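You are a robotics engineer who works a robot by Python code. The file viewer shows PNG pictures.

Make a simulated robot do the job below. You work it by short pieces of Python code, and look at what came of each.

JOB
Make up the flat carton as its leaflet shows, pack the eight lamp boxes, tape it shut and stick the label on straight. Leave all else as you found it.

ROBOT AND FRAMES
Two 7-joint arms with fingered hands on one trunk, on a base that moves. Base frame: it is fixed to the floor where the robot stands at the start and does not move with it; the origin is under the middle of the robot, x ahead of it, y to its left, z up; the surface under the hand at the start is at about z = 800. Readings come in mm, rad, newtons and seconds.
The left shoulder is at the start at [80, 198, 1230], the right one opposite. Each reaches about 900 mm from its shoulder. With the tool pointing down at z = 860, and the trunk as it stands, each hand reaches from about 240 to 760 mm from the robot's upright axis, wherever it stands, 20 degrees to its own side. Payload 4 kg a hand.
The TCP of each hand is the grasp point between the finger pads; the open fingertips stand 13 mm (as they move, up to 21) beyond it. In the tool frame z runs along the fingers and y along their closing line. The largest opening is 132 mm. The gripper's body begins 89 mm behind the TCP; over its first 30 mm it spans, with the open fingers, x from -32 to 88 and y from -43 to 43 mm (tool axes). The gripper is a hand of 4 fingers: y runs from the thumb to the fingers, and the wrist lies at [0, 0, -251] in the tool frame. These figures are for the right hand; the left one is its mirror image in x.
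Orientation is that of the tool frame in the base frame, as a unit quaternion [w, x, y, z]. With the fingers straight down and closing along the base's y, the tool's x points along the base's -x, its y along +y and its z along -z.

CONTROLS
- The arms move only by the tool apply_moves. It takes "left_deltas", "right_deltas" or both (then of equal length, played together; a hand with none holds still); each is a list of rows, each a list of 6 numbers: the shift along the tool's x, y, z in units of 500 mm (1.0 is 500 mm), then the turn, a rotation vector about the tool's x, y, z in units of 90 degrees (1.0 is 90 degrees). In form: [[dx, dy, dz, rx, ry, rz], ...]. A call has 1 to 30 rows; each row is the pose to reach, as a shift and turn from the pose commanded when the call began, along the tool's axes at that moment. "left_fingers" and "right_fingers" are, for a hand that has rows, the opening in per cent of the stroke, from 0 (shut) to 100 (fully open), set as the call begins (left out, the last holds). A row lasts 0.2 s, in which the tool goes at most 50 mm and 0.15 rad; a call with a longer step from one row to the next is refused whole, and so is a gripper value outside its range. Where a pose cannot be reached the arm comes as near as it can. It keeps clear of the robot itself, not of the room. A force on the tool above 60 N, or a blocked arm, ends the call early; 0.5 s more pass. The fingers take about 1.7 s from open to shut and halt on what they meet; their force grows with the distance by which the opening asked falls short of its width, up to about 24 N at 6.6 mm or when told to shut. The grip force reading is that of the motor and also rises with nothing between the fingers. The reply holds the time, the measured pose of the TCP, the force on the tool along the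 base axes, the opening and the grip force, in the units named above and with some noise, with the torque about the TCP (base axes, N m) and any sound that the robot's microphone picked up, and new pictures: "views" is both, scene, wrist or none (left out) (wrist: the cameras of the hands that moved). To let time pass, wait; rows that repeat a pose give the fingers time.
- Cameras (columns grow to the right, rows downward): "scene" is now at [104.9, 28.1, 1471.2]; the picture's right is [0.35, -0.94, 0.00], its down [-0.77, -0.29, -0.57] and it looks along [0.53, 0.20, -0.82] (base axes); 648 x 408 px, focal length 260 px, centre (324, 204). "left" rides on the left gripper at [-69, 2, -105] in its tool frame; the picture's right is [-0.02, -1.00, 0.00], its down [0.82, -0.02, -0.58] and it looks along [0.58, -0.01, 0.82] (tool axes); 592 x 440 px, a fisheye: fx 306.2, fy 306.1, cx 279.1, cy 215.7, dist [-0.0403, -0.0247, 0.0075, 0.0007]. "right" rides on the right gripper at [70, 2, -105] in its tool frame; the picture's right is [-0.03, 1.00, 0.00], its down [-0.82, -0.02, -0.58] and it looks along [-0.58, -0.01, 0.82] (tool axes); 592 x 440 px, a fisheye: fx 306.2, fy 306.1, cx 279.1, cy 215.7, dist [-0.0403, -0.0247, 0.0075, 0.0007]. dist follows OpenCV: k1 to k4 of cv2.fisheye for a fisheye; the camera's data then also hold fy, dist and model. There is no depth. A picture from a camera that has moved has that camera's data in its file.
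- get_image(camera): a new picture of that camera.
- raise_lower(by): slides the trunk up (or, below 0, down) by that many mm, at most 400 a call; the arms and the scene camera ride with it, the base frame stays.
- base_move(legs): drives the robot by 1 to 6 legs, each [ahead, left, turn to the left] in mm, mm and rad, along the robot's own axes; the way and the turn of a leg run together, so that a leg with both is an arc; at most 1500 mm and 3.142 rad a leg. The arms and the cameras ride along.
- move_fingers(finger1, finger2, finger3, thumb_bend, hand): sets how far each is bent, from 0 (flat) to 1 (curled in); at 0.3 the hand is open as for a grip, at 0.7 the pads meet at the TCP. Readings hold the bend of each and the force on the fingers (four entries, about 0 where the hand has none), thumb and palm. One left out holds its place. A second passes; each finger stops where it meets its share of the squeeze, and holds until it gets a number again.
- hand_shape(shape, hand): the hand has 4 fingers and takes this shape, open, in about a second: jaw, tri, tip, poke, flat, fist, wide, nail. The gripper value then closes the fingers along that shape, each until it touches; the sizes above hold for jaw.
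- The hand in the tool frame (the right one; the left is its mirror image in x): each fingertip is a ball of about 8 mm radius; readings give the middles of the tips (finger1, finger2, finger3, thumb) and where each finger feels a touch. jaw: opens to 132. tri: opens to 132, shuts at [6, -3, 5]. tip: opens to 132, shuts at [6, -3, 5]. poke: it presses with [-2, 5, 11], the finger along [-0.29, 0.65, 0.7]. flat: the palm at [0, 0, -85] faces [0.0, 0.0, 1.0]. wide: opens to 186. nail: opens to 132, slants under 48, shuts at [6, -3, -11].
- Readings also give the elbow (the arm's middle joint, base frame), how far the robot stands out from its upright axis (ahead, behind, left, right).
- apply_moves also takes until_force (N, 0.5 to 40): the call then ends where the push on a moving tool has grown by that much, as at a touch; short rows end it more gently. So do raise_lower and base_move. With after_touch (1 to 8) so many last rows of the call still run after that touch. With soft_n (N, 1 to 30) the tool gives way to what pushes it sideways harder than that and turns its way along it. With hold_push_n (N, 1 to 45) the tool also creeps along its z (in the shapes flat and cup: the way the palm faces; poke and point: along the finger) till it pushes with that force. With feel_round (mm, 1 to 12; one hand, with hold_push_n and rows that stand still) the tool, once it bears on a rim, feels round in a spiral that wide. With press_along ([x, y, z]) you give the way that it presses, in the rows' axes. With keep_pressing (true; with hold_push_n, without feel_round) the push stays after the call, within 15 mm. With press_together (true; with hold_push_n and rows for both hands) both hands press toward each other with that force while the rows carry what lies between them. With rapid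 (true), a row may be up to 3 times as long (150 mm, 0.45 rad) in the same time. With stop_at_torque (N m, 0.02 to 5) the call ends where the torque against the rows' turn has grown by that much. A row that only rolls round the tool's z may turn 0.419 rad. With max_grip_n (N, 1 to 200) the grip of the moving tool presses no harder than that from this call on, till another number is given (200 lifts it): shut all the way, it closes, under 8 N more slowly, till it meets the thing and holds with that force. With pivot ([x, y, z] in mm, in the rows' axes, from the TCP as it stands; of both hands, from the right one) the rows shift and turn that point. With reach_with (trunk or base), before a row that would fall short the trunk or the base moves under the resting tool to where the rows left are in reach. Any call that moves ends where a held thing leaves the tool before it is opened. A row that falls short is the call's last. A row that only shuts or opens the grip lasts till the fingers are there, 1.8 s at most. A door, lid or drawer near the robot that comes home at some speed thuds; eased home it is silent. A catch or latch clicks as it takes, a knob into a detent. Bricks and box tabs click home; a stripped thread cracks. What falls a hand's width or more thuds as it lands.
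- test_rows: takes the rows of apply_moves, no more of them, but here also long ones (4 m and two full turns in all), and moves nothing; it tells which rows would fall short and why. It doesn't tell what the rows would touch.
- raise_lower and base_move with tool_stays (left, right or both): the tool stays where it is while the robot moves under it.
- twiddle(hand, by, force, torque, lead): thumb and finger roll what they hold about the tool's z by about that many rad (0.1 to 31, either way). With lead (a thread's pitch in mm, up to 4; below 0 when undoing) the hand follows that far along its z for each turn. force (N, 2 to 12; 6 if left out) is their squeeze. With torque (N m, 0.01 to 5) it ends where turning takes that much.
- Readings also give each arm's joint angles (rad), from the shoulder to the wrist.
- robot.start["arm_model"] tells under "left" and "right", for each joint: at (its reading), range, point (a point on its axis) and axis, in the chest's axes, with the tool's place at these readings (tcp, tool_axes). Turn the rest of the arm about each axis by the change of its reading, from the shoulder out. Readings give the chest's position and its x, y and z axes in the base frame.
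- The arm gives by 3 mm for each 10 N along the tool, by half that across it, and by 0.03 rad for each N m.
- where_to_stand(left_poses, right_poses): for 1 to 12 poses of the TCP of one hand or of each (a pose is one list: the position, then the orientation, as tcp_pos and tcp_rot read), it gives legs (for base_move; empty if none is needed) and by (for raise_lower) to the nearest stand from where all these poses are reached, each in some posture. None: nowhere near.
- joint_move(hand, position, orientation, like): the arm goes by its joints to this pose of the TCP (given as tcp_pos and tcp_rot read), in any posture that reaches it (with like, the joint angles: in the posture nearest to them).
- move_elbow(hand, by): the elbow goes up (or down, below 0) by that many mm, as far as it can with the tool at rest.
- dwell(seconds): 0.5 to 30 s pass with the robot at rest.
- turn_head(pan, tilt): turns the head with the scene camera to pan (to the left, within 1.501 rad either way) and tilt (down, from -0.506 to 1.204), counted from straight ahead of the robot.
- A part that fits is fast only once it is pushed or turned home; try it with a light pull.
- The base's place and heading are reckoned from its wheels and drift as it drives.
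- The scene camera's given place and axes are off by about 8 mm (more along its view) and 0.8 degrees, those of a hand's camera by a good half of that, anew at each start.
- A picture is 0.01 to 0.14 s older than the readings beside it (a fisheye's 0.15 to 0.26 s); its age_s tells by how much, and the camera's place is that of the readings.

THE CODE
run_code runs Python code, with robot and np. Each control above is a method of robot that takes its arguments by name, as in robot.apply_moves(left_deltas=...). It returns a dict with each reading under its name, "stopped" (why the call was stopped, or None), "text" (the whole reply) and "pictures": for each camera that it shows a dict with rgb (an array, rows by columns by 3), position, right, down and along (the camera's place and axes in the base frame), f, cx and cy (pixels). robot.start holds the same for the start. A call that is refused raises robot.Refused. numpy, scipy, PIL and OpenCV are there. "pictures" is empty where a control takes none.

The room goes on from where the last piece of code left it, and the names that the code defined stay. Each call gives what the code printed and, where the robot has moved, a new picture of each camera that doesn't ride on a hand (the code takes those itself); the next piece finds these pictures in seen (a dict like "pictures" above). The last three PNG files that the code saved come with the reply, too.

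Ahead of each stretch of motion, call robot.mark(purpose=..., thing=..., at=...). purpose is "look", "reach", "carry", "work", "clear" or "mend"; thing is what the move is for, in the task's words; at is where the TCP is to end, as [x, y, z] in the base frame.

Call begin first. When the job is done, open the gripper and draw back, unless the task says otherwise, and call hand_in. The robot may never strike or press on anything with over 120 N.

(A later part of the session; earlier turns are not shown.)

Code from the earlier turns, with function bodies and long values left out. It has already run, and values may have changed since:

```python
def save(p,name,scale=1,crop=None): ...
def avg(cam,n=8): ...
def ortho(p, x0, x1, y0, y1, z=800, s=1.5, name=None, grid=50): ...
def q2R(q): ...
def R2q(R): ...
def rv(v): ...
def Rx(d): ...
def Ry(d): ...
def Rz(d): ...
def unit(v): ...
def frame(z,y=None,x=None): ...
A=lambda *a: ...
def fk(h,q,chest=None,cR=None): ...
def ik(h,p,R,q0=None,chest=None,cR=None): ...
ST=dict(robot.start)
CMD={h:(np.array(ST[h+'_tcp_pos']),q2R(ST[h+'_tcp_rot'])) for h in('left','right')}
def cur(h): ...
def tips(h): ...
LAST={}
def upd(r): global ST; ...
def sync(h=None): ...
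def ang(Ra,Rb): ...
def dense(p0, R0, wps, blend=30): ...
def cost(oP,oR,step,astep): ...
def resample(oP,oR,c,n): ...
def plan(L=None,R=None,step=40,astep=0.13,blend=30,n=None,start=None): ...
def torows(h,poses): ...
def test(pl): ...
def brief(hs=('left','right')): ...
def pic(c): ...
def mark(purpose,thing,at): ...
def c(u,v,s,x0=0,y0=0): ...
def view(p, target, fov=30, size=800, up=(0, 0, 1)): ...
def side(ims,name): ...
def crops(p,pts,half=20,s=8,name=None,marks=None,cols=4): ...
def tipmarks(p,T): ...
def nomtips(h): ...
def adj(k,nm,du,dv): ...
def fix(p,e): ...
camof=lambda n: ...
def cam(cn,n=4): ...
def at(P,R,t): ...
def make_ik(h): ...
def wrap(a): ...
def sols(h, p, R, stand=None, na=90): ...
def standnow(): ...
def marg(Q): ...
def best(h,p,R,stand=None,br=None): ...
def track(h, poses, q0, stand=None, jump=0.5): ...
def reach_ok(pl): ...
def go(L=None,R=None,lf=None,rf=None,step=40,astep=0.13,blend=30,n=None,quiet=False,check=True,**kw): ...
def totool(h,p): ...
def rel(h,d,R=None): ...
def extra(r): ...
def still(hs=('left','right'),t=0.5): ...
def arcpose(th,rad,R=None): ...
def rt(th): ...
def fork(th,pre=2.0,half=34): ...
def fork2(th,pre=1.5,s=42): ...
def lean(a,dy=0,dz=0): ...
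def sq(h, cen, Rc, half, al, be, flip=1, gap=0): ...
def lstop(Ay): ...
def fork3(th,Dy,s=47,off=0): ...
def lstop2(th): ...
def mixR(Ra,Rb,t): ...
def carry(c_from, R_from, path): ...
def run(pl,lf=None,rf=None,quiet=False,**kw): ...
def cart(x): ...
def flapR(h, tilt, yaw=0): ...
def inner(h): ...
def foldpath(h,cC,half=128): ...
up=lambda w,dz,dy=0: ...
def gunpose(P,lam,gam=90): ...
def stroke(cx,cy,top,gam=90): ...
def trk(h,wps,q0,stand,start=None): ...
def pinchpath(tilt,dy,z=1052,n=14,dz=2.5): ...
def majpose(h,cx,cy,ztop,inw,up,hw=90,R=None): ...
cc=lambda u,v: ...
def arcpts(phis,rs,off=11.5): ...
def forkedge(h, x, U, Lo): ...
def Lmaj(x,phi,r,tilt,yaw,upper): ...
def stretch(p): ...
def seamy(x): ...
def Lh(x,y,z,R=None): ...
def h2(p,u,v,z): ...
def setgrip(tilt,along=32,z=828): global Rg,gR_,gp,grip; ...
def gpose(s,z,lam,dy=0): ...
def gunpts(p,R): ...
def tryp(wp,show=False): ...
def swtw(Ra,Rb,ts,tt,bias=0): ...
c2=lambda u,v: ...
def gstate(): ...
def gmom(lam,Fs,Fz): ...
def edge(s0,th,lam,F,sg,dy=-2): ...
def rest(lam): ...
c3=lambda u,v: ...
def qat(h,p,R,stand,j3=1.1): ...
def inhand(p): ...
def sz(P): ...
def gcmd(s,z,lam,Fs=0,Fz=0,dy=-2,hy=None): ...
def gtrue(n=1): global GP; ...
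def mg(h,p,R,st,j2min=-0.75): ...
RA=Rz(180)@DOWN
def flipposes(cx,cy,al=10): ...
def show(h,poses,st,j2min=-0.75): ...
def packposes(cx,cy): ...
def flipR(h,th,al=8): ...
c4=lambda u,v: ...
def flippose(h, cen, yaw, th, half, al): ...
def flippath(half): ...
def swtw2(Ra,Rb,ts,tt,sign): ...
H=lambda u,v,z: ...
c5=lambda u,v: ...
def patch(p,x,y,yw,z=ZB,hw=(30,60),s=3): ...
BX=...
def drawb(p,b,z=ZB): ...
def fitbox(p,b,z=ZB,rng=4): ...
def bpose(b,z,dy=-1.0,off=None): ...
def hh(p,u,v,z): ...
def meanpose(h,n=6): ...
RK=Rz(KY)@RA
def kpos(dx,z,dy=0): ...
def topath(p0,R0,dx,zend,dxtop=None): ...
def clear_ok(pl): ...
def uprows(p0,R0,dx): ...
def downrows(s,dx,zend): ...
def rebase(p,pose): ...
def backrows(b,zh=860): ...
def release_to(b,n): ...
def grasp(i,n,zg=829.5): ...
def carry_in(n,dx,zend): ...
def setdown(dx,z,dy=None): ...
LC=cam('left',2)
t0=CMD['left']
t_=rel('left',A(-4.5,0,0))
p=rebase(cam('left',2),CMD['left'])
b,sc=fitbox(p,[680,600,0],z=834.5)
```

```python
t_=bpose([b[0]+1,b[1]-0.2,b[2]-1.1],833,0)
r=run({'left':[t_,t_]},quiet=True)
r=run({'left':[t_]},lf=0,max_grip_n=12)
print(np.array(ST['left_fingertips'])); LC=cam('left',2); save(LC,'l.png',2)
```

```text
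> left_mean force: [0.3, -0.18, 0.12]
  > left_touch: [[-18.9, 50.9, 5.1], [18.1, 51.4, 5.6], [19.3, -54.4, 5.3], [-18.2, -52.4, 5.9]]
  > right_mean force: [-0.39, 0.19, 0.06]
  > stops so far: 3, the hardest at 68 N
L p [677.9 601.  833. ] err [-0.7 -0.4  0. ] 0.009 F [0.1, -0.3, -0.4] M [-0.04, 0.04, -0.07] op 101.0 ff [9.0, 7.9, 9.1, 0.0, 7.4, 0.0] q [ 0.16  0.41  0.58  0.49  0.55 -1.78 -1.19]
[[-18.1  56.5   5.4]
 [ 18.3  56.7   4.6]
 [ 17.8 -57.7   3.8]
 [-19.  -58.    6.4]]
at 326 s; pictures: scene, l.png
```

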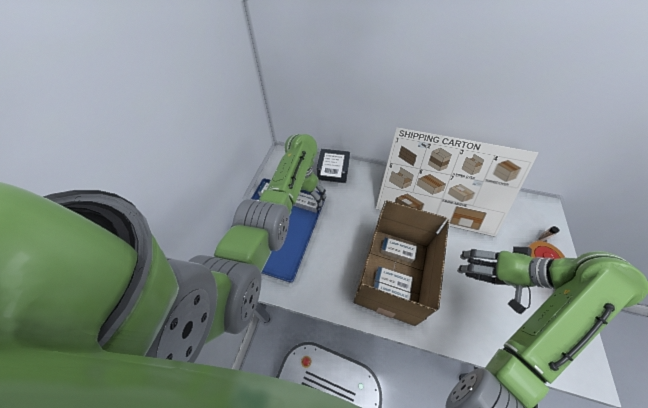

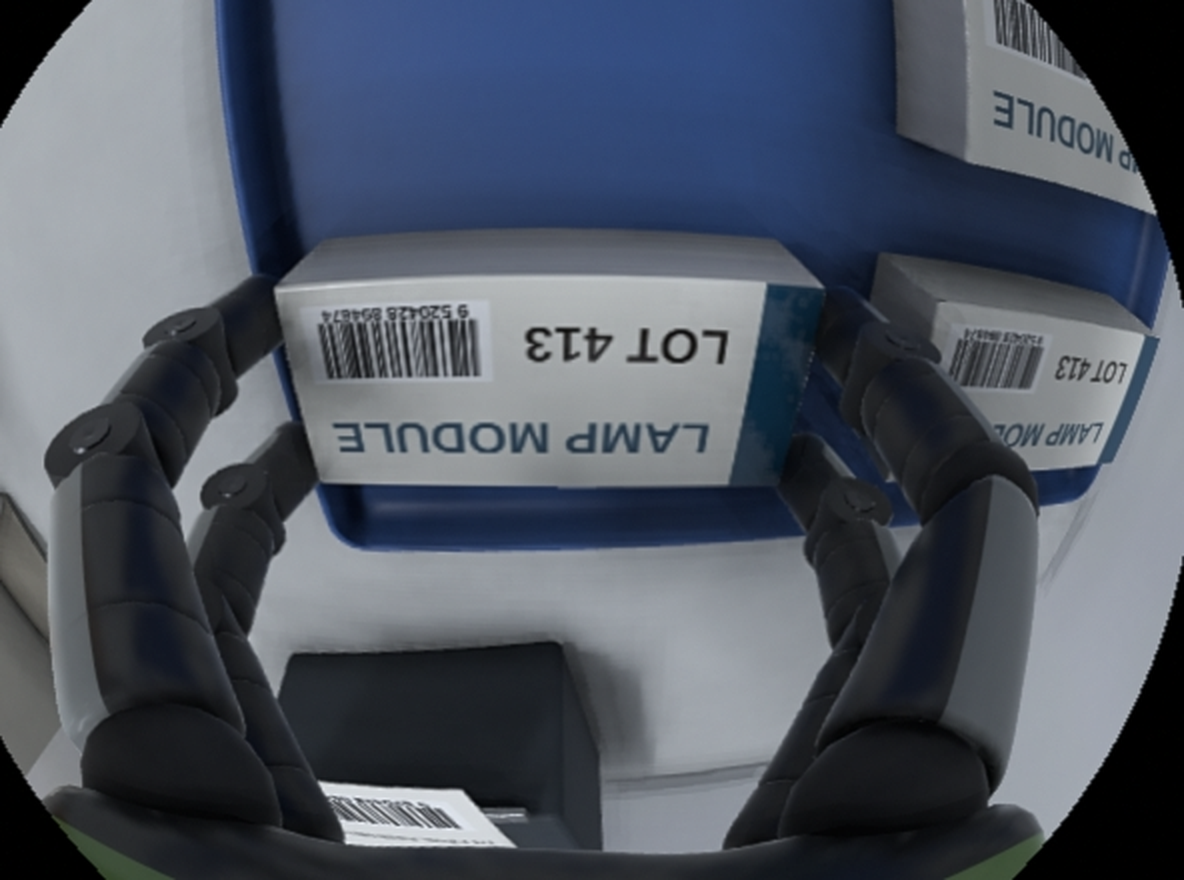

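```python
carry_in(4,24.5,849)
setdown(24.5,835.5,-2)
LC=cam('left',2); save(LC,'l0.png',2)
for i in range(4,8): BX[i][1]+=5
r=release_to(BX[7],5)
LH=cam('left',2); save(LH,'l.png',2)
print([fitbox(rebase(LH,CMD['left']),BX[7],z=833.5)])
```

```text
in [548.0, 235.7, 847.0] [0.6, -0.1, -0.8] 98.6 None
set [550.3, 233.2, 836.2] [-0.2, 0.4, 2.5] [0.0, -0.03, -0.02] None
  > stops so far: 3, the hardest at 68 N
L p [676.3 734.4 857.6] err [-2.7  2.7 -2.4] 0.003 F [-0.1, -0.4, 0.7] M [0.02, -0.01, -0.01] op 113.7 ff [0.0, 0.1, 0.0, 0.0, 0.0, 0.1] q [ 0.4   0.63  0.42  0.41  0.54 -1.76 -1.41]
[(array([679. , 730.8,   2.4]), np.float64(0.93))]
at 337 s; pictures: scene, l0.png, l.png
```

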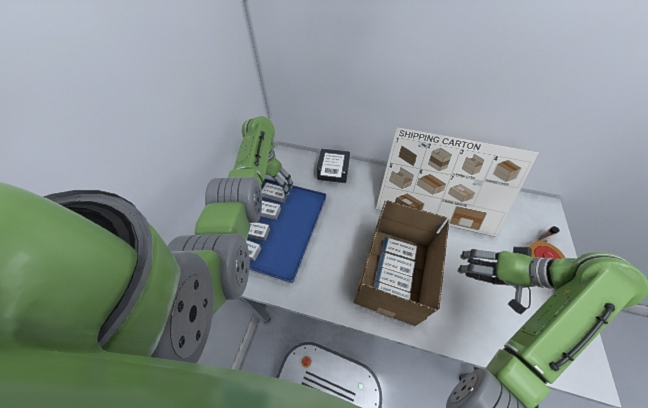

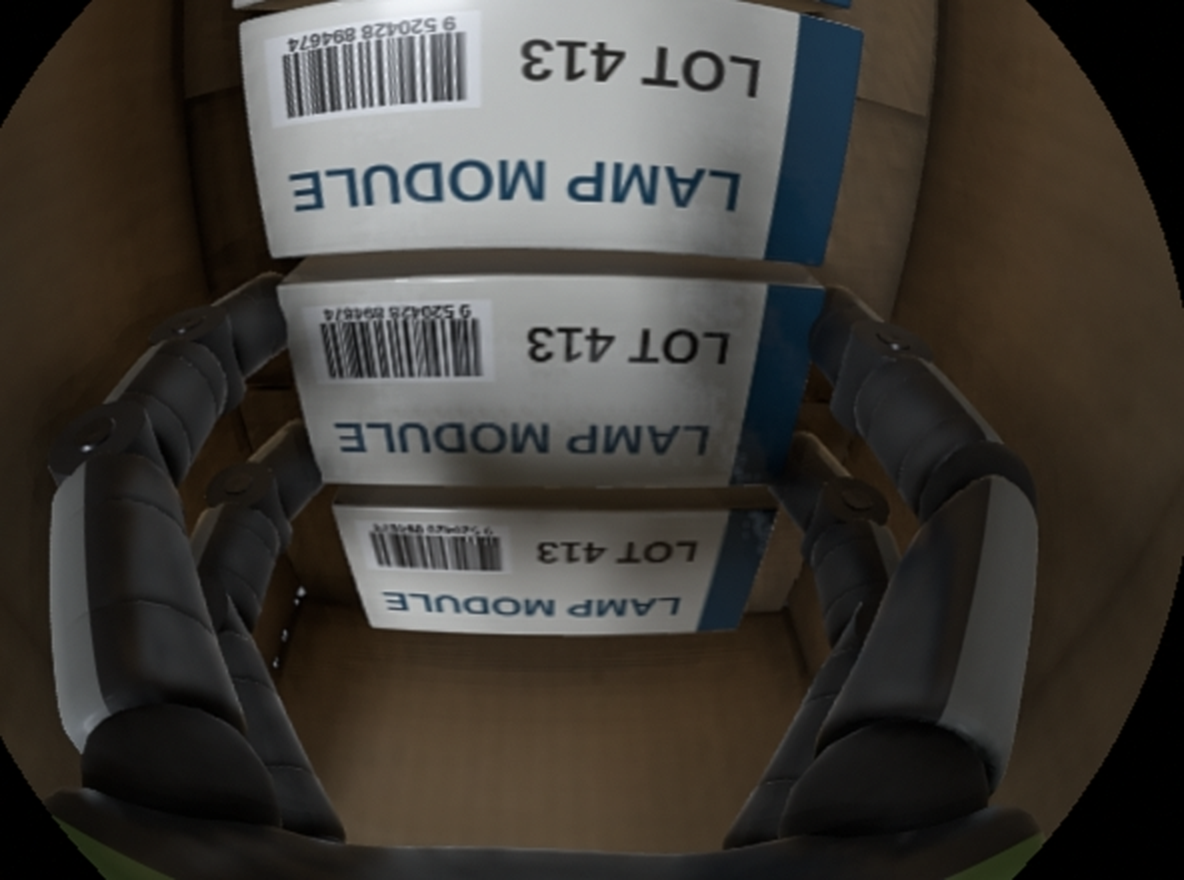

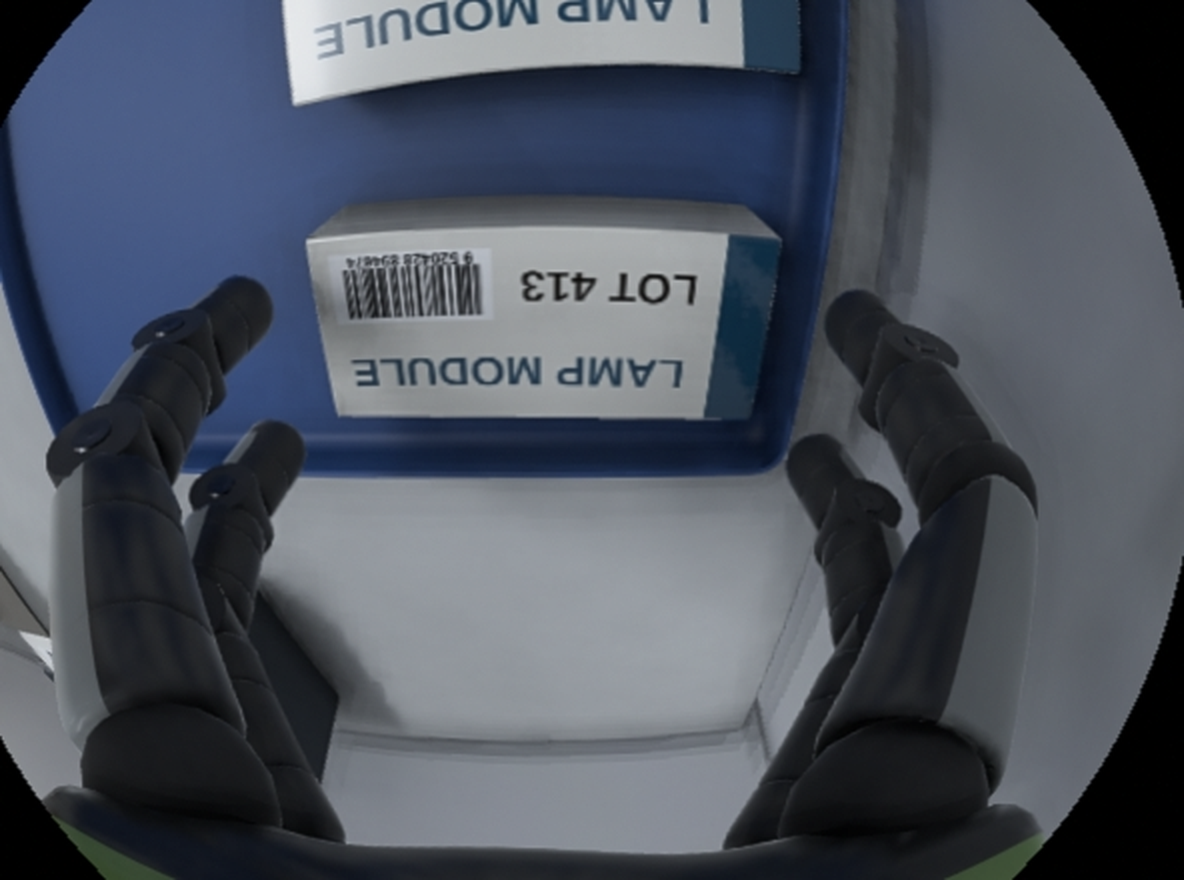

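```python
def grasp(i,n,zm=832.7):
    ez=0.8*(ST['left_tcp_pos'][2]-CMD['left'][0][2]); zg=zm-ez
    p=rebase(cam('left',2),CMD['left']); b,sc=fitbox(p,BX[i],z=834.3-ez); print('fit',b,sc,'prior',np.round(BX[i],1),'zg',round(zg,1))
    assert sc>0.8
    b=[b[0]+0.7,b[1]-0.2,b[2]-1.1]
    mark('reach','lamp box %d'%n,bpose(b,zg,0)[0])
    r=run({'left':[bpose(b,z,0) for z in(zg+20,zg+12,zg+6,zg+2,zg)]},quiet=True); 
    print('down',ST['left_tcp_pos'],ST['left_contact_force'],ST['left_finger forces'])
    assert abs(ST['left_contact_force'][2])<4 and not r['stopped']
    r=run({'left':[CMD['left']]},lf=0,max_grip_n=12,quiet=True)
    print('grip',ST['left_opening'],ST['left_finger forces'],ST['left_contact_force'],ST['left_touch'])
    ff=ST['left_finger forces']; assert 97.5<ST['left_opening']<104 and min(ff[0],ff[1],ff[2],ff[4])>3
grasp(7,5)
carry_in(5,78,880)
setdown(78,865.5,-2)
LC=cam('left',2); save(LC,'l0.png',2)
r=release_to(BX[6],6)
grasp(6,6)
carry_in(6,-24,880)
setdown(-30,865.5,-3)
LC=cam('left',2); save(LC,'l.png',2)
```

```text
fit [677.7 730.5   2.2] 0.94 prior [679.  731.7   1. ] zg 834.6
down [679.9, 731.5, 833.9] [-0.4, 0.1, 0.2] [0.0, 0.0, 0.0, 0.0, 0.0, 0.0]
grip 97.0 [8.7, 7.4, 4.4, 0.0, 9.9, 0.1] [0.5, 0.3, 0.6] [[-19.3, 51.3, 6.9], [15.2, 50.5, 7.9], [13.0, -49.0, 6.0], [-19.1, -53.4, 2.8]]
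Traceback (most recent call last):
  File "code170", line 13, in <module>
    grasp(7,5)
    ~~~~~^^^^^
  File "code170", line 12, in grasp
    ff=ST['left_finger forces']; assert 97.5<ST['left_opening']<104 and min(ff[0],ff[1],ff[2],ff[4])>3
                                        ^^^^^^^^^^^^^^^^^^^^^^^^^^^^^^^^^^^^^^^^^^^^^^^^^^^^^^^^^^^^^^
AssertionError
at 339 s; pictures: scene
```

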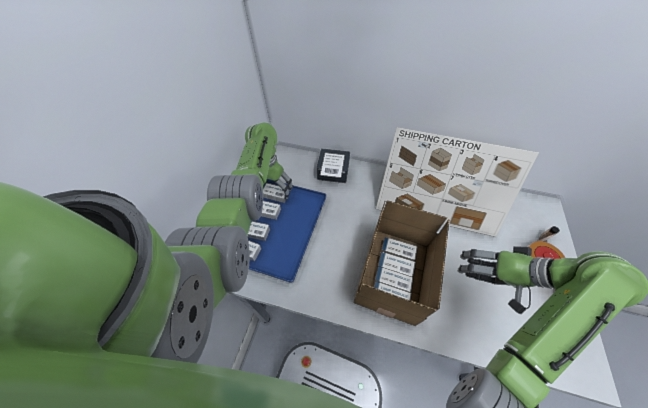

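```python
LC=cam('left',2); save(LC,'l.png',2); print(np.array(ST['left_fingertips'])); p=rebase(LC,CMD['left']); print(fitbox(p,[676,730,1],z=835),CMD['left'][0])
```

```text
[[-18.4  57.5   6. ]
 [ 18.5  48.6   7. ]
 [ 18.1 -47.6   5.7]
 [-19.7 -58.3   5.7]]
(array([674.1, 730.6,   2.9]), np.float64(0.88)) [678.4  730.3  834.62]
at 339 s; pictures: l.png
```

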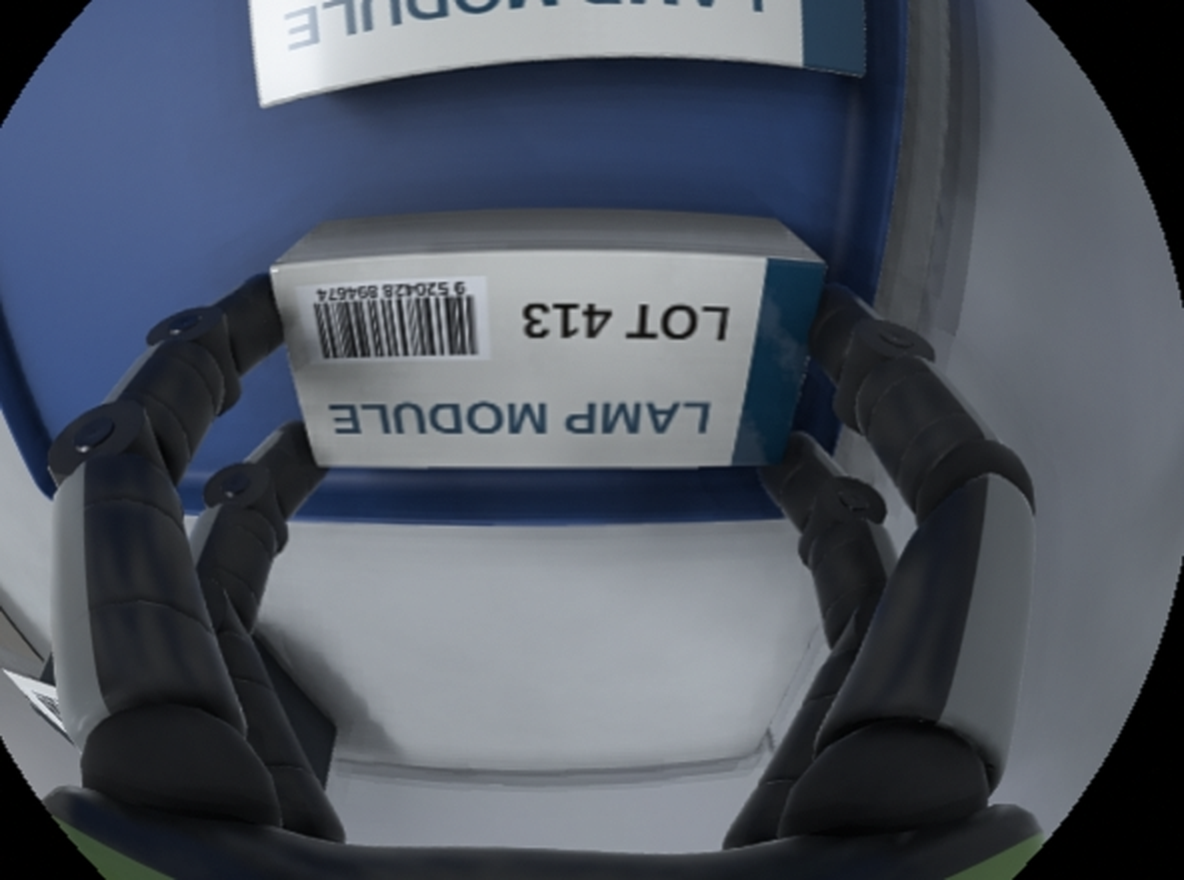

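```python
mark('mend','lamp box 5',CMD['left'][0]+A(-4,0,0))
t0=CMD['left']; t_=bpose([674.1,730.4,1.7],833.8,0)
r=run({'left':[t0,t0,t_,t_]},lf=85,quiet=True)
p=rebase(cam('left',2),CMD['left']); b,sc=fitbox(p,[674,730,2],z=834.8); print(b,sc,CMD['left'][0].round(1),ST['left_tcp_pos'],ST['left_contact_force'])
def close_on():
    r=run({'left':[CMD['left']]},lf=0,max_grip_n=12,quiet=True)
    print('grip',ST['left_opening'],ST['left_finger forces'],ST['left_contact_force'],ST['left_touch'])
    ff=ST['left_finger forces']; assert 97.5<ST['left_opening']<104 and min(ff[0],ff[1],ff[2],ff[4])>3
if abs(b[0]+0.3-CMD['left'][0][0])>2: run({'left':[bpose([b[0]+0.3,b[1],b[2]-1.1],833.8,0)]*2},quiet=True)
close_on()
LC=cam('left',2); save(LC,'l.png',2)
```

```text
[668.7 731.7   2.1] 0.89 [674.1 730.4 833.8] [674.8, 729.5, 834.2] [-0.3, -0.3, 0.5]
grip 101.6 [6.3, 5.3, 6.3, 0.0, 5.4, 0.0] [-0.7, 0.0, 0.1] [[-18.7, 51.3, 5.5], [17.4, 50.6, 5.8], [17.8, -53.4, 4.8], [-18.1, -53.4, 5.2]]
at 344 s; pictures: scene, l.png
```

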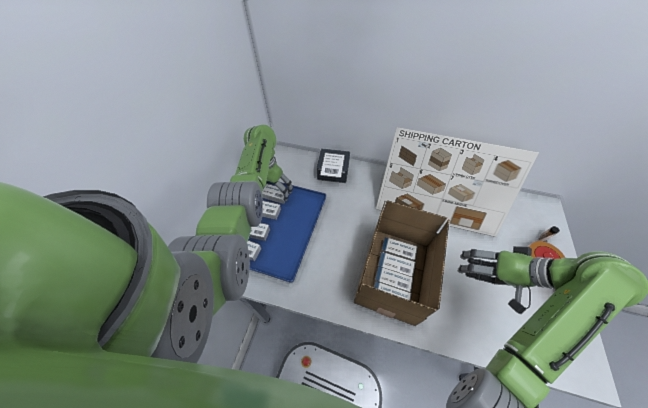

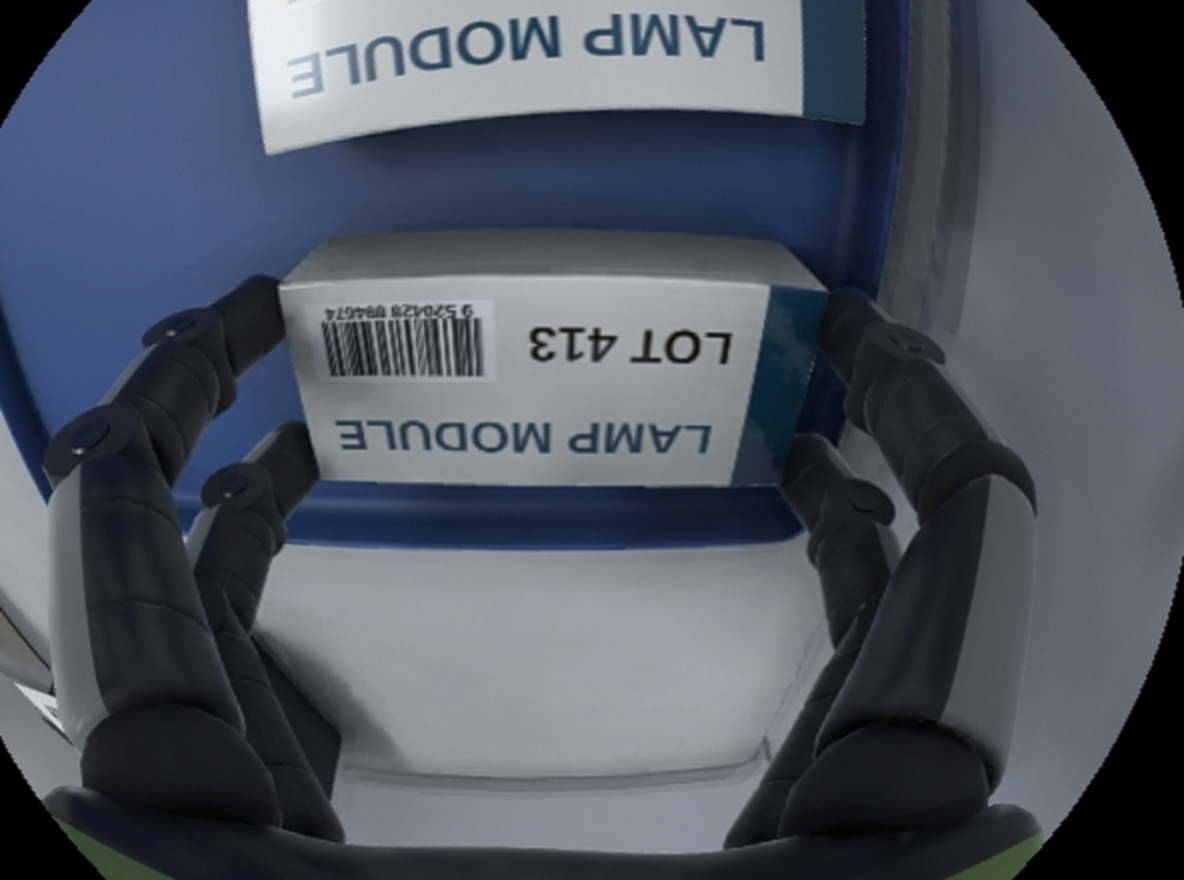

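```python
def grasp(i,n,zm=832.7):
    e=np.array(ST['left_tcp_pos'])-CMD['left'][0]; ez=0.7*e[2]; zg=zm-ez
    p=rebase(cam('left',2),CMD['left']); b,sc=fitbox(p,BX[i],z=834.3-ez); print('fit',b,sc,'prior',np.round(BX[i],1),'zg',round(zg,1),'e',e.round(1))
    assert sc>0.8
    b=[b[0]-0.7+0.4*e[0],b[1]-0.2+0.3*e[1],b[2]-1.1]
    mark('reach','lamp box %d'%n,bpose(b,zg,0)[0])
    r=run({'left':[bpose(b,z,0) for z in(zg+20,zg+12,zg+6,zg+2,zg)]},quiet=True); 
    p=rebase(cam('left',1),CMD['left']); b2,sc=fitbox(p,b,z=834.3-ez,rng=2)
    print('down',ST['left_tcp_pos'],ST['left_contact_force'],ST['left_finger forces'],'off',(b2-b).round(1),sc)
    assert abs(ST['left_contact_force'][2])<4 and not r['stopped']
    if abs(b2[0]-b[0])>2.2: run({'left':[bpose([b2[0],b2[1],b[2]],zg,0)]},quiet=True); print('nudged')
    close_on()
carry_in(5,78,881)
setdown(78,866.5,-2)
LC=cam('left',2); save(LC,'l0.png',2)
r=release_to(BX[6],6)
grasp(6,6)
carry_in(6,-24,880)
setdown(-30,865.5,-3)
LC=cam('left',2); save(LC,'l.png',2)
```

```text
in [603.0, 236.9, 880.0] [1.1, 0.0, -1.0] 98.9 None
set [603.8, 234.9, 867.1] [-0.5, 0.8, 1.6] [-0.03, 0.04, -0.05] None
  > stops so far: 3, the hardest at 68 N
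L p [596.3 729.  859.7] err [-0.4 -0.7 -0.3] 0.004 F [0.0, -0.2, -0.2] M [0.02, 0.0, -0.03] op 113.7 ff [0.1, 0.0, 0.0, 0.0, 0.1, 0.0] q [ 0.46  0.13  0.84  0.64  0.64 -1.96 -1.31]
fit [593.7 728.5   6.3] 0.95 prior [596.7 729.7   4.3] zg 832.9 e [-0.4 -0.7 -0.3]
down [594.0, 728.5, 833.6] [-0.5, -0.4, 0.3] [0.0, 0.0, 0.1, 0.0, 0.0, 0.0] off [-2.1  0.9  1.4] 0.89
grip 102.6 [0.7, 1.3, 1.3, 0.0, 0.8, 0.1] [0.3, 0.1, 0.2] [[-19.1, 52.6, 4.1], [17.7, 52.0, 4.6], [18.8, -53.1, 4.6], [-17.0, -52.6, 4.0]]
Traceback (most recent call last):
  File "code173", line 17, in <module>
    grasp(6,6)
    ~~~~~^^^^^
  File "code173", line 12, in grasp
    close_on()
    ~~~~~~~~^^
  File "code172", line 8, in close_on
    ff=ST['left_finger forces']; assert 97.5<ST['left_opening']<104 and min(ff[0],ff[1],ff[2],ff[4])>3
                                        ^^^^^^^^^^^^^^^^^^^^^^^^^^^^^^^^^^^^^^^^^^^^^^^^^^^^^^^^^^^^^^
AssertionError
at 359 s; pictures: scene, l0.png
```

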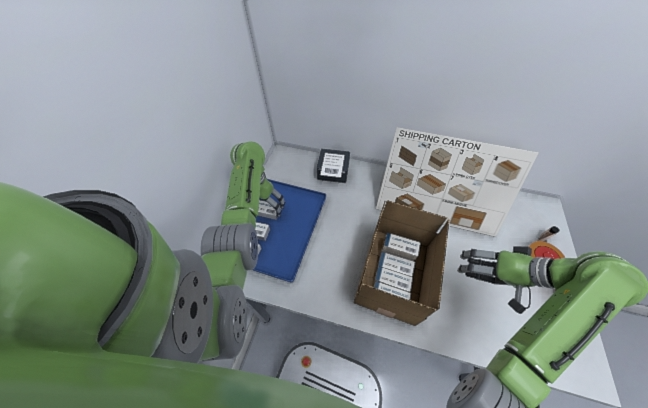

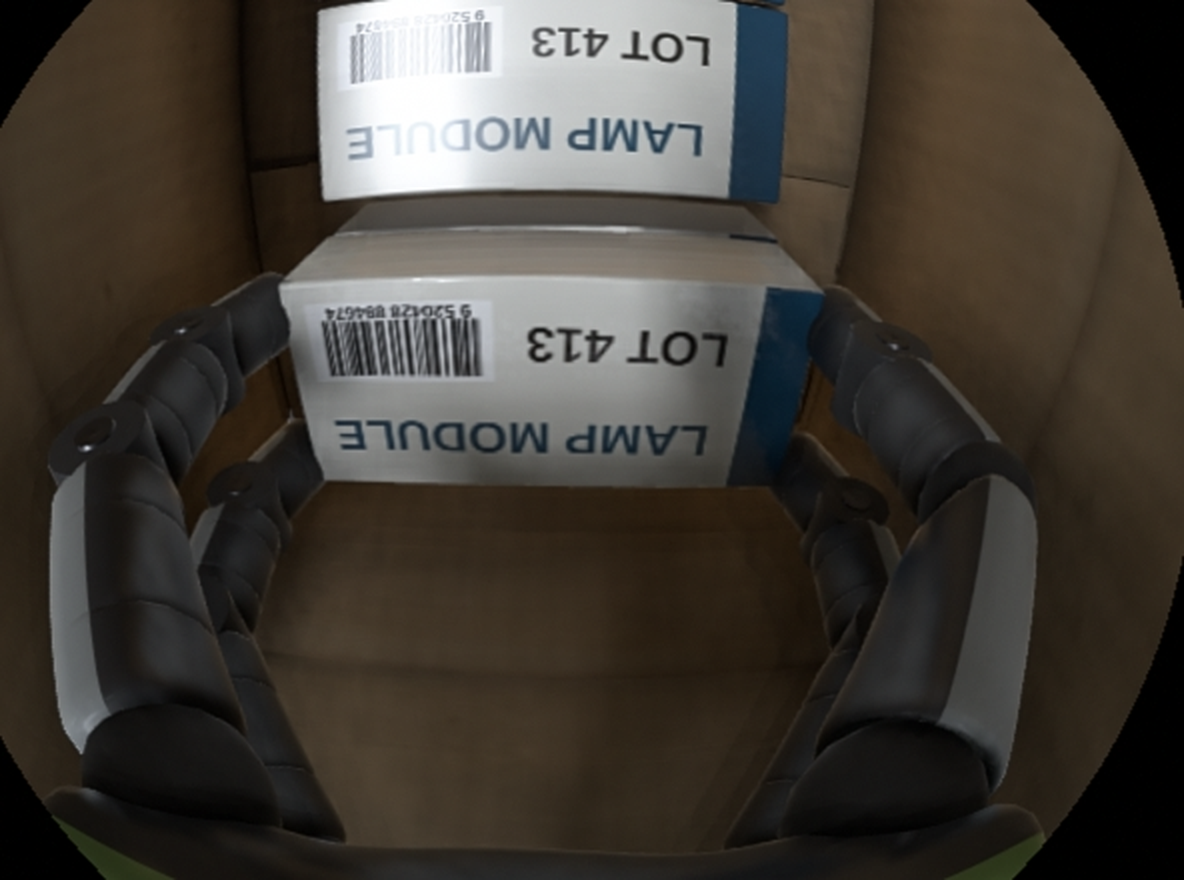

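```python
def close_on(first=True):
    if first: r=run({'left':[CMD['left']]},lf=0,max_grip_n=12,quiet=True)
    ff=ST['left_finger forces']
    if min(ff[0],ff[1],ff[2],ff[4])<3: upd(robot.dwell(seconds=0.5))
    print('grip',ST['left_opening'],ST['left_finger forces'],ST['left_contact_force'],ST['left_touch'])
    ff=ST['left_finger forces']; assert 97.5<ST['left_opening']<104 and min(ff[0],ff[1],ff[2],ff[4])>3
close_on(False)
carry_in(6,-24,880)
setdown(-30,866,-3)
LC=cam('left',2); save(LC,'l0.png',2)
r=release_to(BX[5],7)
grasp(5,7)
carry_in(7,24,880)
LC=cam('left',2); save(LC,'l.png',2)
```

```text
grip 99.8 [9.6, 10.7, 11.8, 0.0, 8.4, 0.1] [-0.1, 1.4, 1.0] [[-17.9, 51.8, 5.6], [18.3, 50.9, 6.4], [18.3, -53.8, 5.1], [-17.9, -52.2, 4.5]]
in [504.4, 234.7, 878.6] [-0.1, -0.2, -0.9] 99.3 None
set [497.8, 232.1, 868.1] [-0.5, -0.4, 3.6] [0.02, 0.13, -0.04] None
  > stops so far: 3, the hardest at 68 N
L p [503.2 729.  864.9] err [ 0.4 -0.2  4.9] 0.005 F [-0.1, 0.5, 0.0] M [0.0, 0.0, 0.05] op 114.3 ff [0.1, 0.0, 0.1, 0.1, 0.0, 0.0] q [ 0.56 -0.3   1.12  0.87  0.71 -2.09 -1.31]
fit [500.7 727.3   8.1] 0.95 prior [502.8 729.2   6. ] zg 829.3 e [ 0.4 -0.2  4.9]
down [500.3, 726.5, 830.0] [-0.5, 0.4, 0.6] [0.1, 0.1, 0.7, 0.0, 0.0, 0.0] off [2.3 0.2 1.3] 0.93
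nudged
grip 100.5 [8.6, 9.1, 9.9, 0.0, 7.8, 0.1] [-0.3, -0.8, 0.3] [[-18.6, 51.5, 6.1], [18.9, 51.3, 5.7], [18.3, -53.3, 5.1], [-18.3, -52.9, 5.9]]
in [551.7, 237.0, 880.3] [-0.9, 0.0, 0.2] 99.3 None
at 381 s; pictures: scene, l0.png, l.png
```

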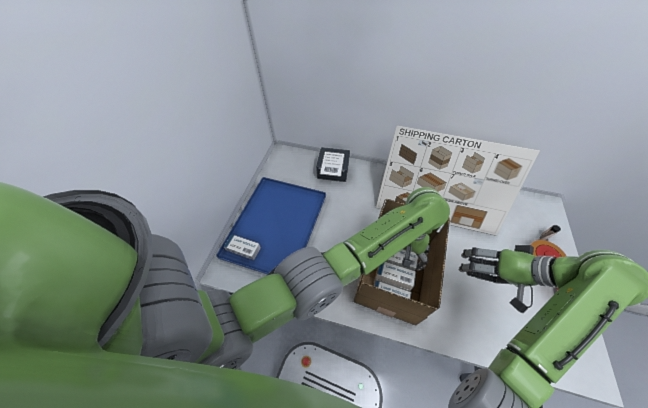

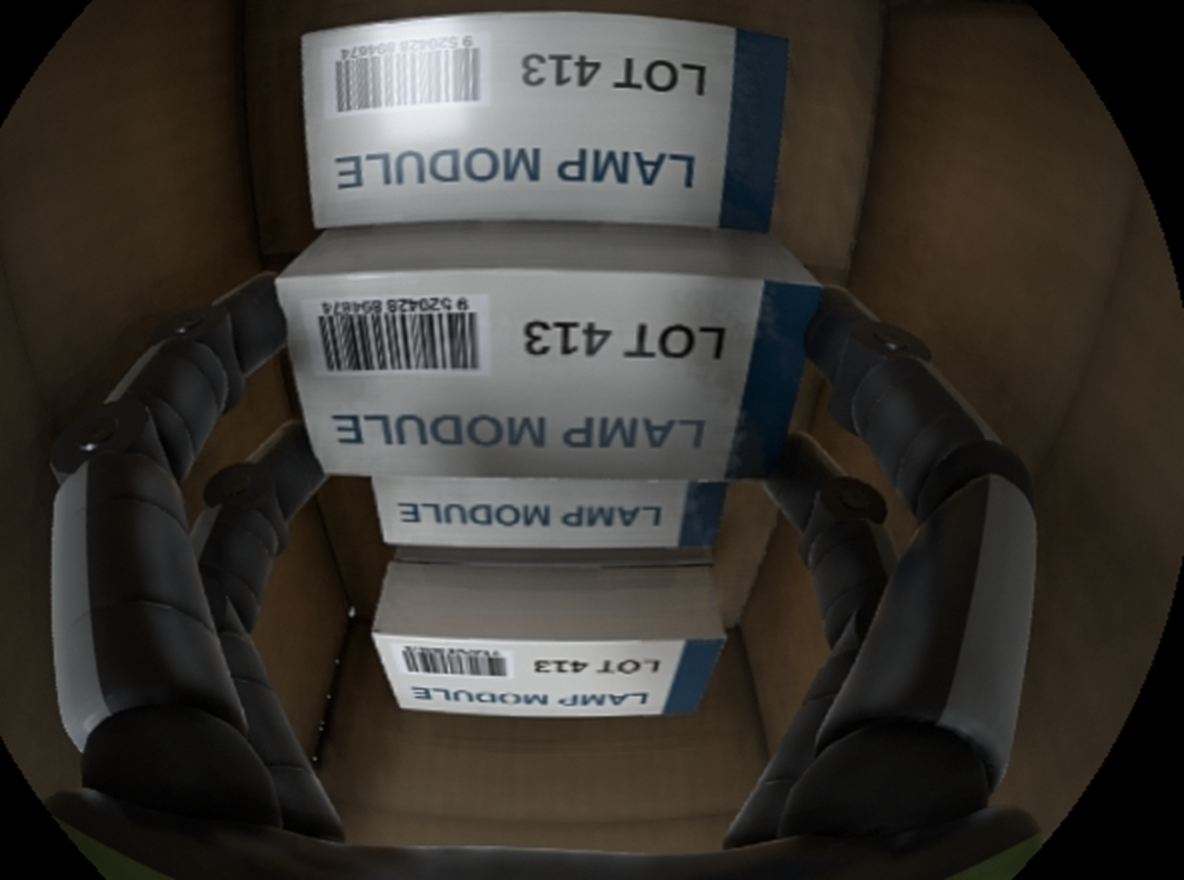

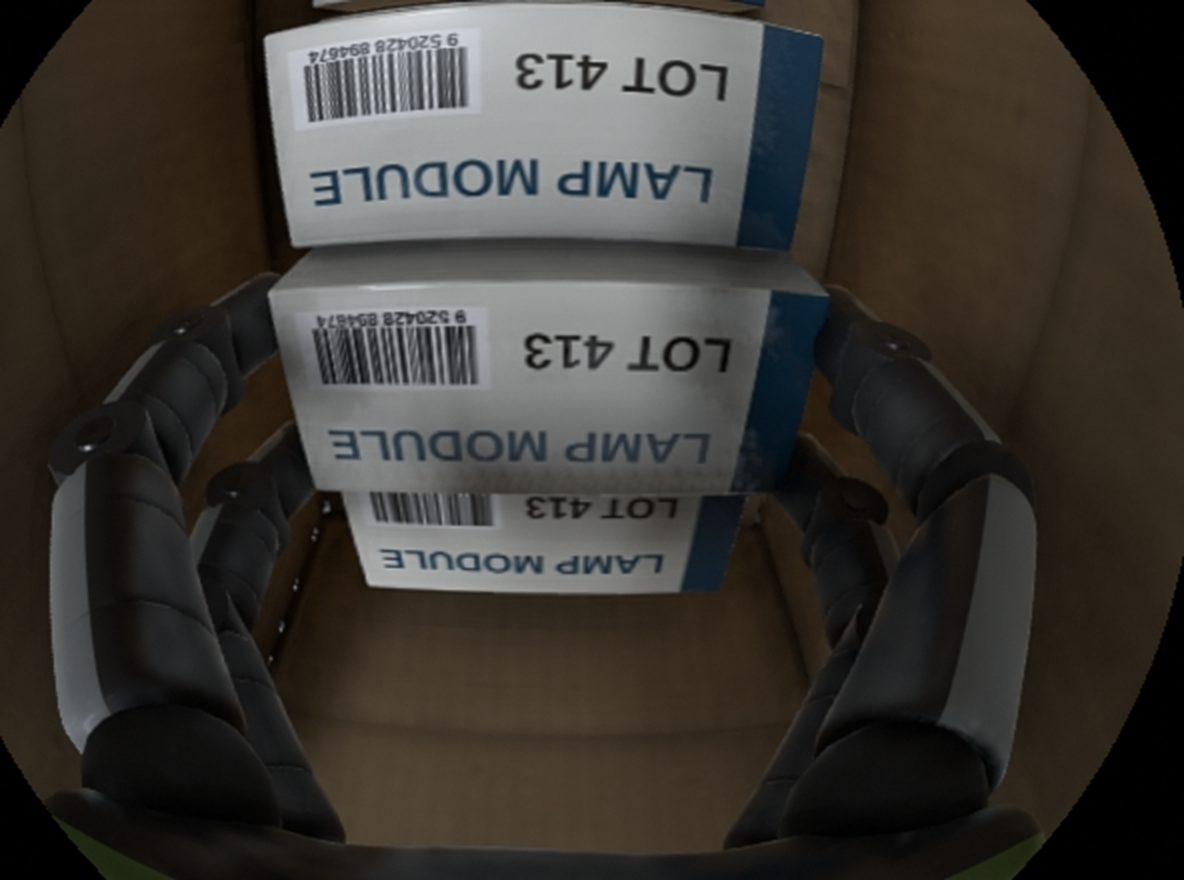

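```python
mark('carry','lamp box 7 into the carton',kpos(-30,864,-3))
r=go(L=[(kpos(22,867,-4),RK),(kpos(-30,867,-3.5),RK),(kpos(-30,863.5,-3.5),RK)],step=12,blend=3)
LC=cam('left',2); save(LC,'l0.png',2)
assert not r['stopped'] and abs(ST['left_contact_force'][0])<5
r=release_to(BX[4],8)
grasp(4,8)
carry_in(8,24,880)
LC=cam('left',2); save(LC,'l.png',2)
```

```text
> left_touch: [[-18.4, 51.3, 5.8], [17.7, 51.5, 5.5], [18.1, -52.4, 4.8], [-17.7, -52.3, 3.9]]
  > stops so far: 3, the hardest at 68 N
L p [496.8 232.3 865.5] err [-0.2 -1.1  2. ] 0.001 F [0.5, -0.7, 0.4] M [-0.03, -0.01, -0.02] op 99.3 ff [9.8, 10.0, 10.9, 0.0, 9.1, 0.1] q [-0.7  -0.18  1.21  0.58  0.64 -1.97 -0.22]
  > stops so far: 4, the hardest at 68 N
  > stopped in row 17 (left hand): the arm was blocked (arm near the robot's body); the commanded pose is now the measured one
STOPPED
L p [486.3 517.3 991.2] err [0. 0. 0.] 0.000 F [0.8, 0.2, -0.1] M [-0.02, -0.01, 0.02] op 113.5 ff [0.0, 0.1, 0.0, 0.0, 0.0, 0.1] q [ 0.02 -0.92  1.6   1.31  0.88 -2.34 -0.72]
fit [426.7 722.8   0.8] 0.97 prior [429.5 724.9  -0.9] zg 832.7 e [0. 0. 0.]
Traceback (most recent call last):
  File "code175", line 6, in <module>
    grasp(4,8)
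    ~~~~~^^^^^
  File "code173", line 7, in grasp
    r=run({'left':[bpose(b,z,0) for z in(zg+20,zg+12,zg+6,zg+2,zg)]},quiet=True);
  File "code48", line 10, in run
    r=upd(robot.apply_moves(**args,**kw))
          ~~~~~~~~~~~~~~~~~^^^^^^^^^^^^^
Refused: row 1 steps farther than a row can; nothing moved
at 388 s; pictures: scene, l0.png
```

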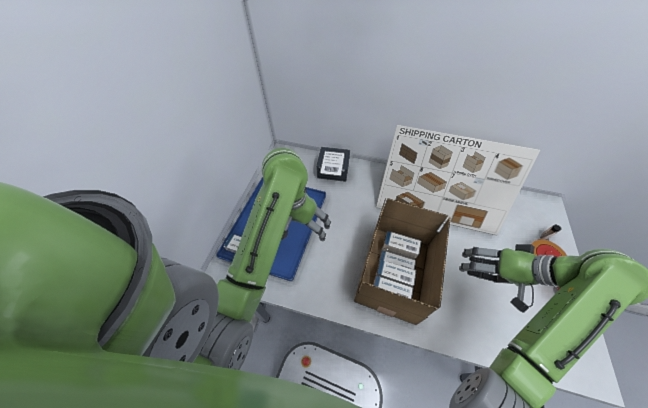

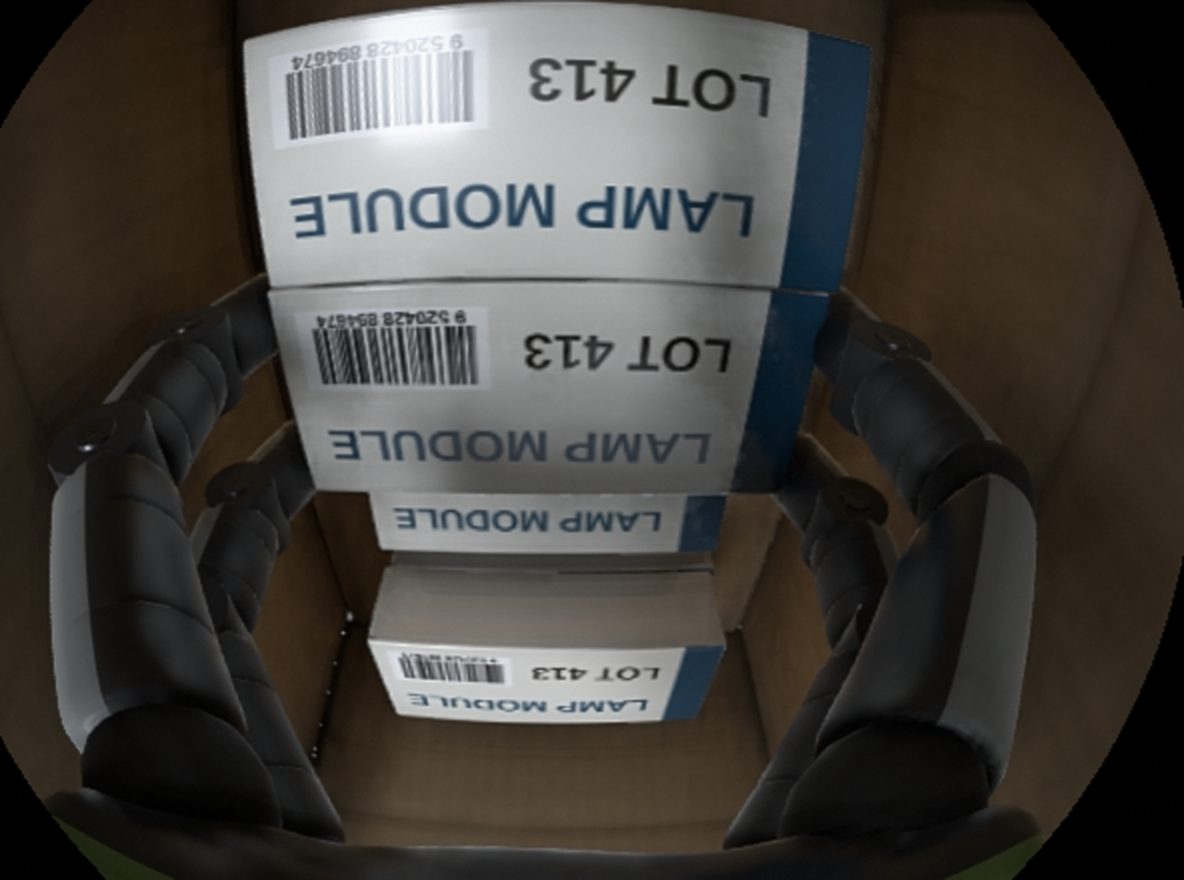

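```python
BX[4]=[426.7,722.8,0.3]
pe,Re=bpose(BX[4],860,0)
mark('reach','lamp box 8',pe)
wl=[(A(520,580,945),Ry(-5)@RA),(A(470,690,890),Re),(pe,Re)]
pl=plan(L=wl,step=38,blend=40); m,path=track('left',pl['left'],np.array(ST['left_joint angles']),standnow()); print(m,path[:,:4].T)
r=run(pl); assert not r['stopped']
grasp(4,8)
LC=cam('left',2); save(LC,'l.png',2)
```

```text
0.33 [[ 0.1   0.17  0.25  0.33  0.42  0.5   0.58  0.66]
 [-0.67 -0.59 -0.56 -0.58 -0.58 -0.51 -0.55 -0.59]
 [ 1.32  1.29  1.27  1.29  1.32  1.19  1.2   1.22]
 [ 1.4   1.3   1.23  1.16  1.09  1.15  1.11  1.08]]
  > stops so far: 5, the hardest at 68 N
  > stopped in row 3 (left hand): the arm was blocked (arm near the robot's body); the commanded pose is now the measured one
STOPPED
L p [492.9 533.1 979.6] err [0. 0. 0.] 0.000 F [-0.8, 0.5, 0.4] M [0.04, -0.02, 0.01] op 113.5 ff [0.1, 0.0, 0.0, 0.1, 0.1, 0.0] q [ 0.07 -0.83  1.53  1.3   0.9  -2.37 -0.74]
Traceback (most recent call last):
  File "code176", line 6, in <module>
    r=run(pl); assert not r['stopped']
                      ^^^^^^^^^^^^^^^^
AssertionError
at 389 s; pictures: scene
```

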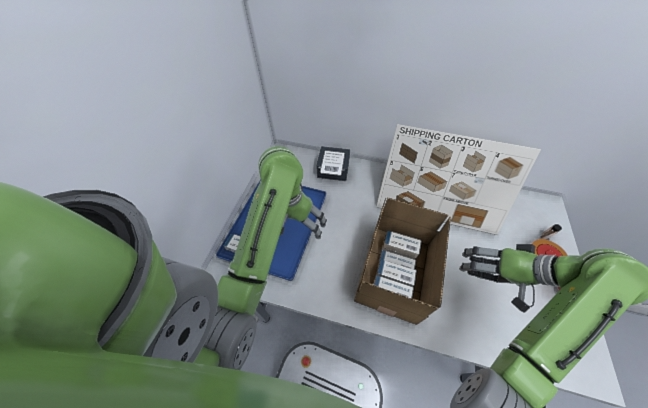

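```python
print(ST['left_elbow'],LAST['r']['text'][-600:])
Q=sols('left',*cur('left'),standnow()); Q=Q[(Q[:,5]<0)&(marg(Q)>-0.1)]
for q in Q[::2]: print(q.round(2),fk('left',q)[2][2:4].round())
```

```text
[166.4, 516.8, 1137.3]  angles: [0.513, -0.387, 1.148, 1.157, 1.702, -2.52, -0.916]
right_elbow: [223.2, 80.5, 1104.0]
left joints allow a turn about the tool's z of: [2.618, -3.84]
trunk travel left (down, up): [-764.0, 76.0]
robot x, y, heading: [75.4, 319.1, -0.001]
stands out: [495.0, 275.0, 294.0, 445.0]
chest position: [78.9, 316.1, 1354.9]
chest axes: [[1.0, -0.0008, -0.0006], [0.0008, 1.0, 0.0007], [0.0006, -0.0007, 1.0]]
head pan, tilt: [0.356, 0.962]
stops so far: 5, the hardest at 68 N
stopped in row 3 (left hand): the arm was blocked (arm near the robot's body); the commanded pose is now the measured one
[ 0.07 -0.94  1.68  1.18  0.82 -2.25 -0.83] [[  22.  503. 1257.]
 [ 162.  513. 1157.]]
[ 0.07 -0.83  1.52  1.31  0.91 -2.38 -0.74] [[  34.  504. 1242.]
 [ 168.  514. 1135.]]
[ 0.07 -0.71  1.34  1.45  1.02 -2.52 -0.63] [[  48.  505. 1228.]
 [ 175.  514. 1114.]]
[ 0.07 -0.59  1.15  1.58  1.17 -2.7  -0.48] [[  65.  506. 1216.]
 [ 185.  515. 1093.]]
at 389 s; pictures: none, as the robot has not moved
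```

```python
mark('mend','free the left upper arm from my body',cur('left')[0])
r=upd(robot.move_elbow(hand='left',by=-35)); sync('left'); print(r['stopped']); brief(['left'])
mark('reach','lamp box 8',pe)
wl=[(A(525,585,935),Ry(-3)@RA),(A(480,690,885),Re),(pe,Re)]
r=go(L=wl,step=28,blend=40); assert not r['stopped']
grasp(4,8)
LC=cam('left',2); save(LC,'l.png',2)
```

```text
None
L p [493.2 532.9 979.6] err [0. 0. 0.] 0.000 F [0.0, -0.2, -0.4] M [-0.03, 0.03, 0.02] op 113.5 ff [0.0, 0.0, 0.0, 0.0, 0.1, 0.1] q [ 0.07 -0.82  1.52  1.31  0.92 -2.4  -0.72]
  > stops so far: 5, the hardest at 68 N
L p [428.7 724.2 858.7] err [ 2.   1.4 -1.3] 0.006 F [-0.3, -0.2, 0.3] M [0.04, -0.02, -0.03] op 113.5 ff [0.0, 0.0, 0.1, 0.1, 0.1, 0.0] q [ 0.66 -0.54  1.13  1.18  0.78 -2.21 -1.45]
fit [426.9 721.    0.9] 0.94 prior [426.7 722.8   0.3] zg 833.6 e [ 2.   1.4 -1.3]
down [429.4, 721.8, 832.5] [0.5, 0.0, 0.3] [0.0, 0.0, 0.0, 0.0, 0.0, 0.0] off [0.3 1.2 1.1] 0.9
grip 98.8 [10.0, 10.0, 10.9, 0.1, 9.0, 0.1] [-0.4, -0.5, 0.5] [[-19.7, 50.7, 5.4], [17.4, 51.8, 6.1], [19.2, -53.3, 4.4], [-18.4, -52.4, 4.4]]
at 396 s; pictures: scene, l.png
```

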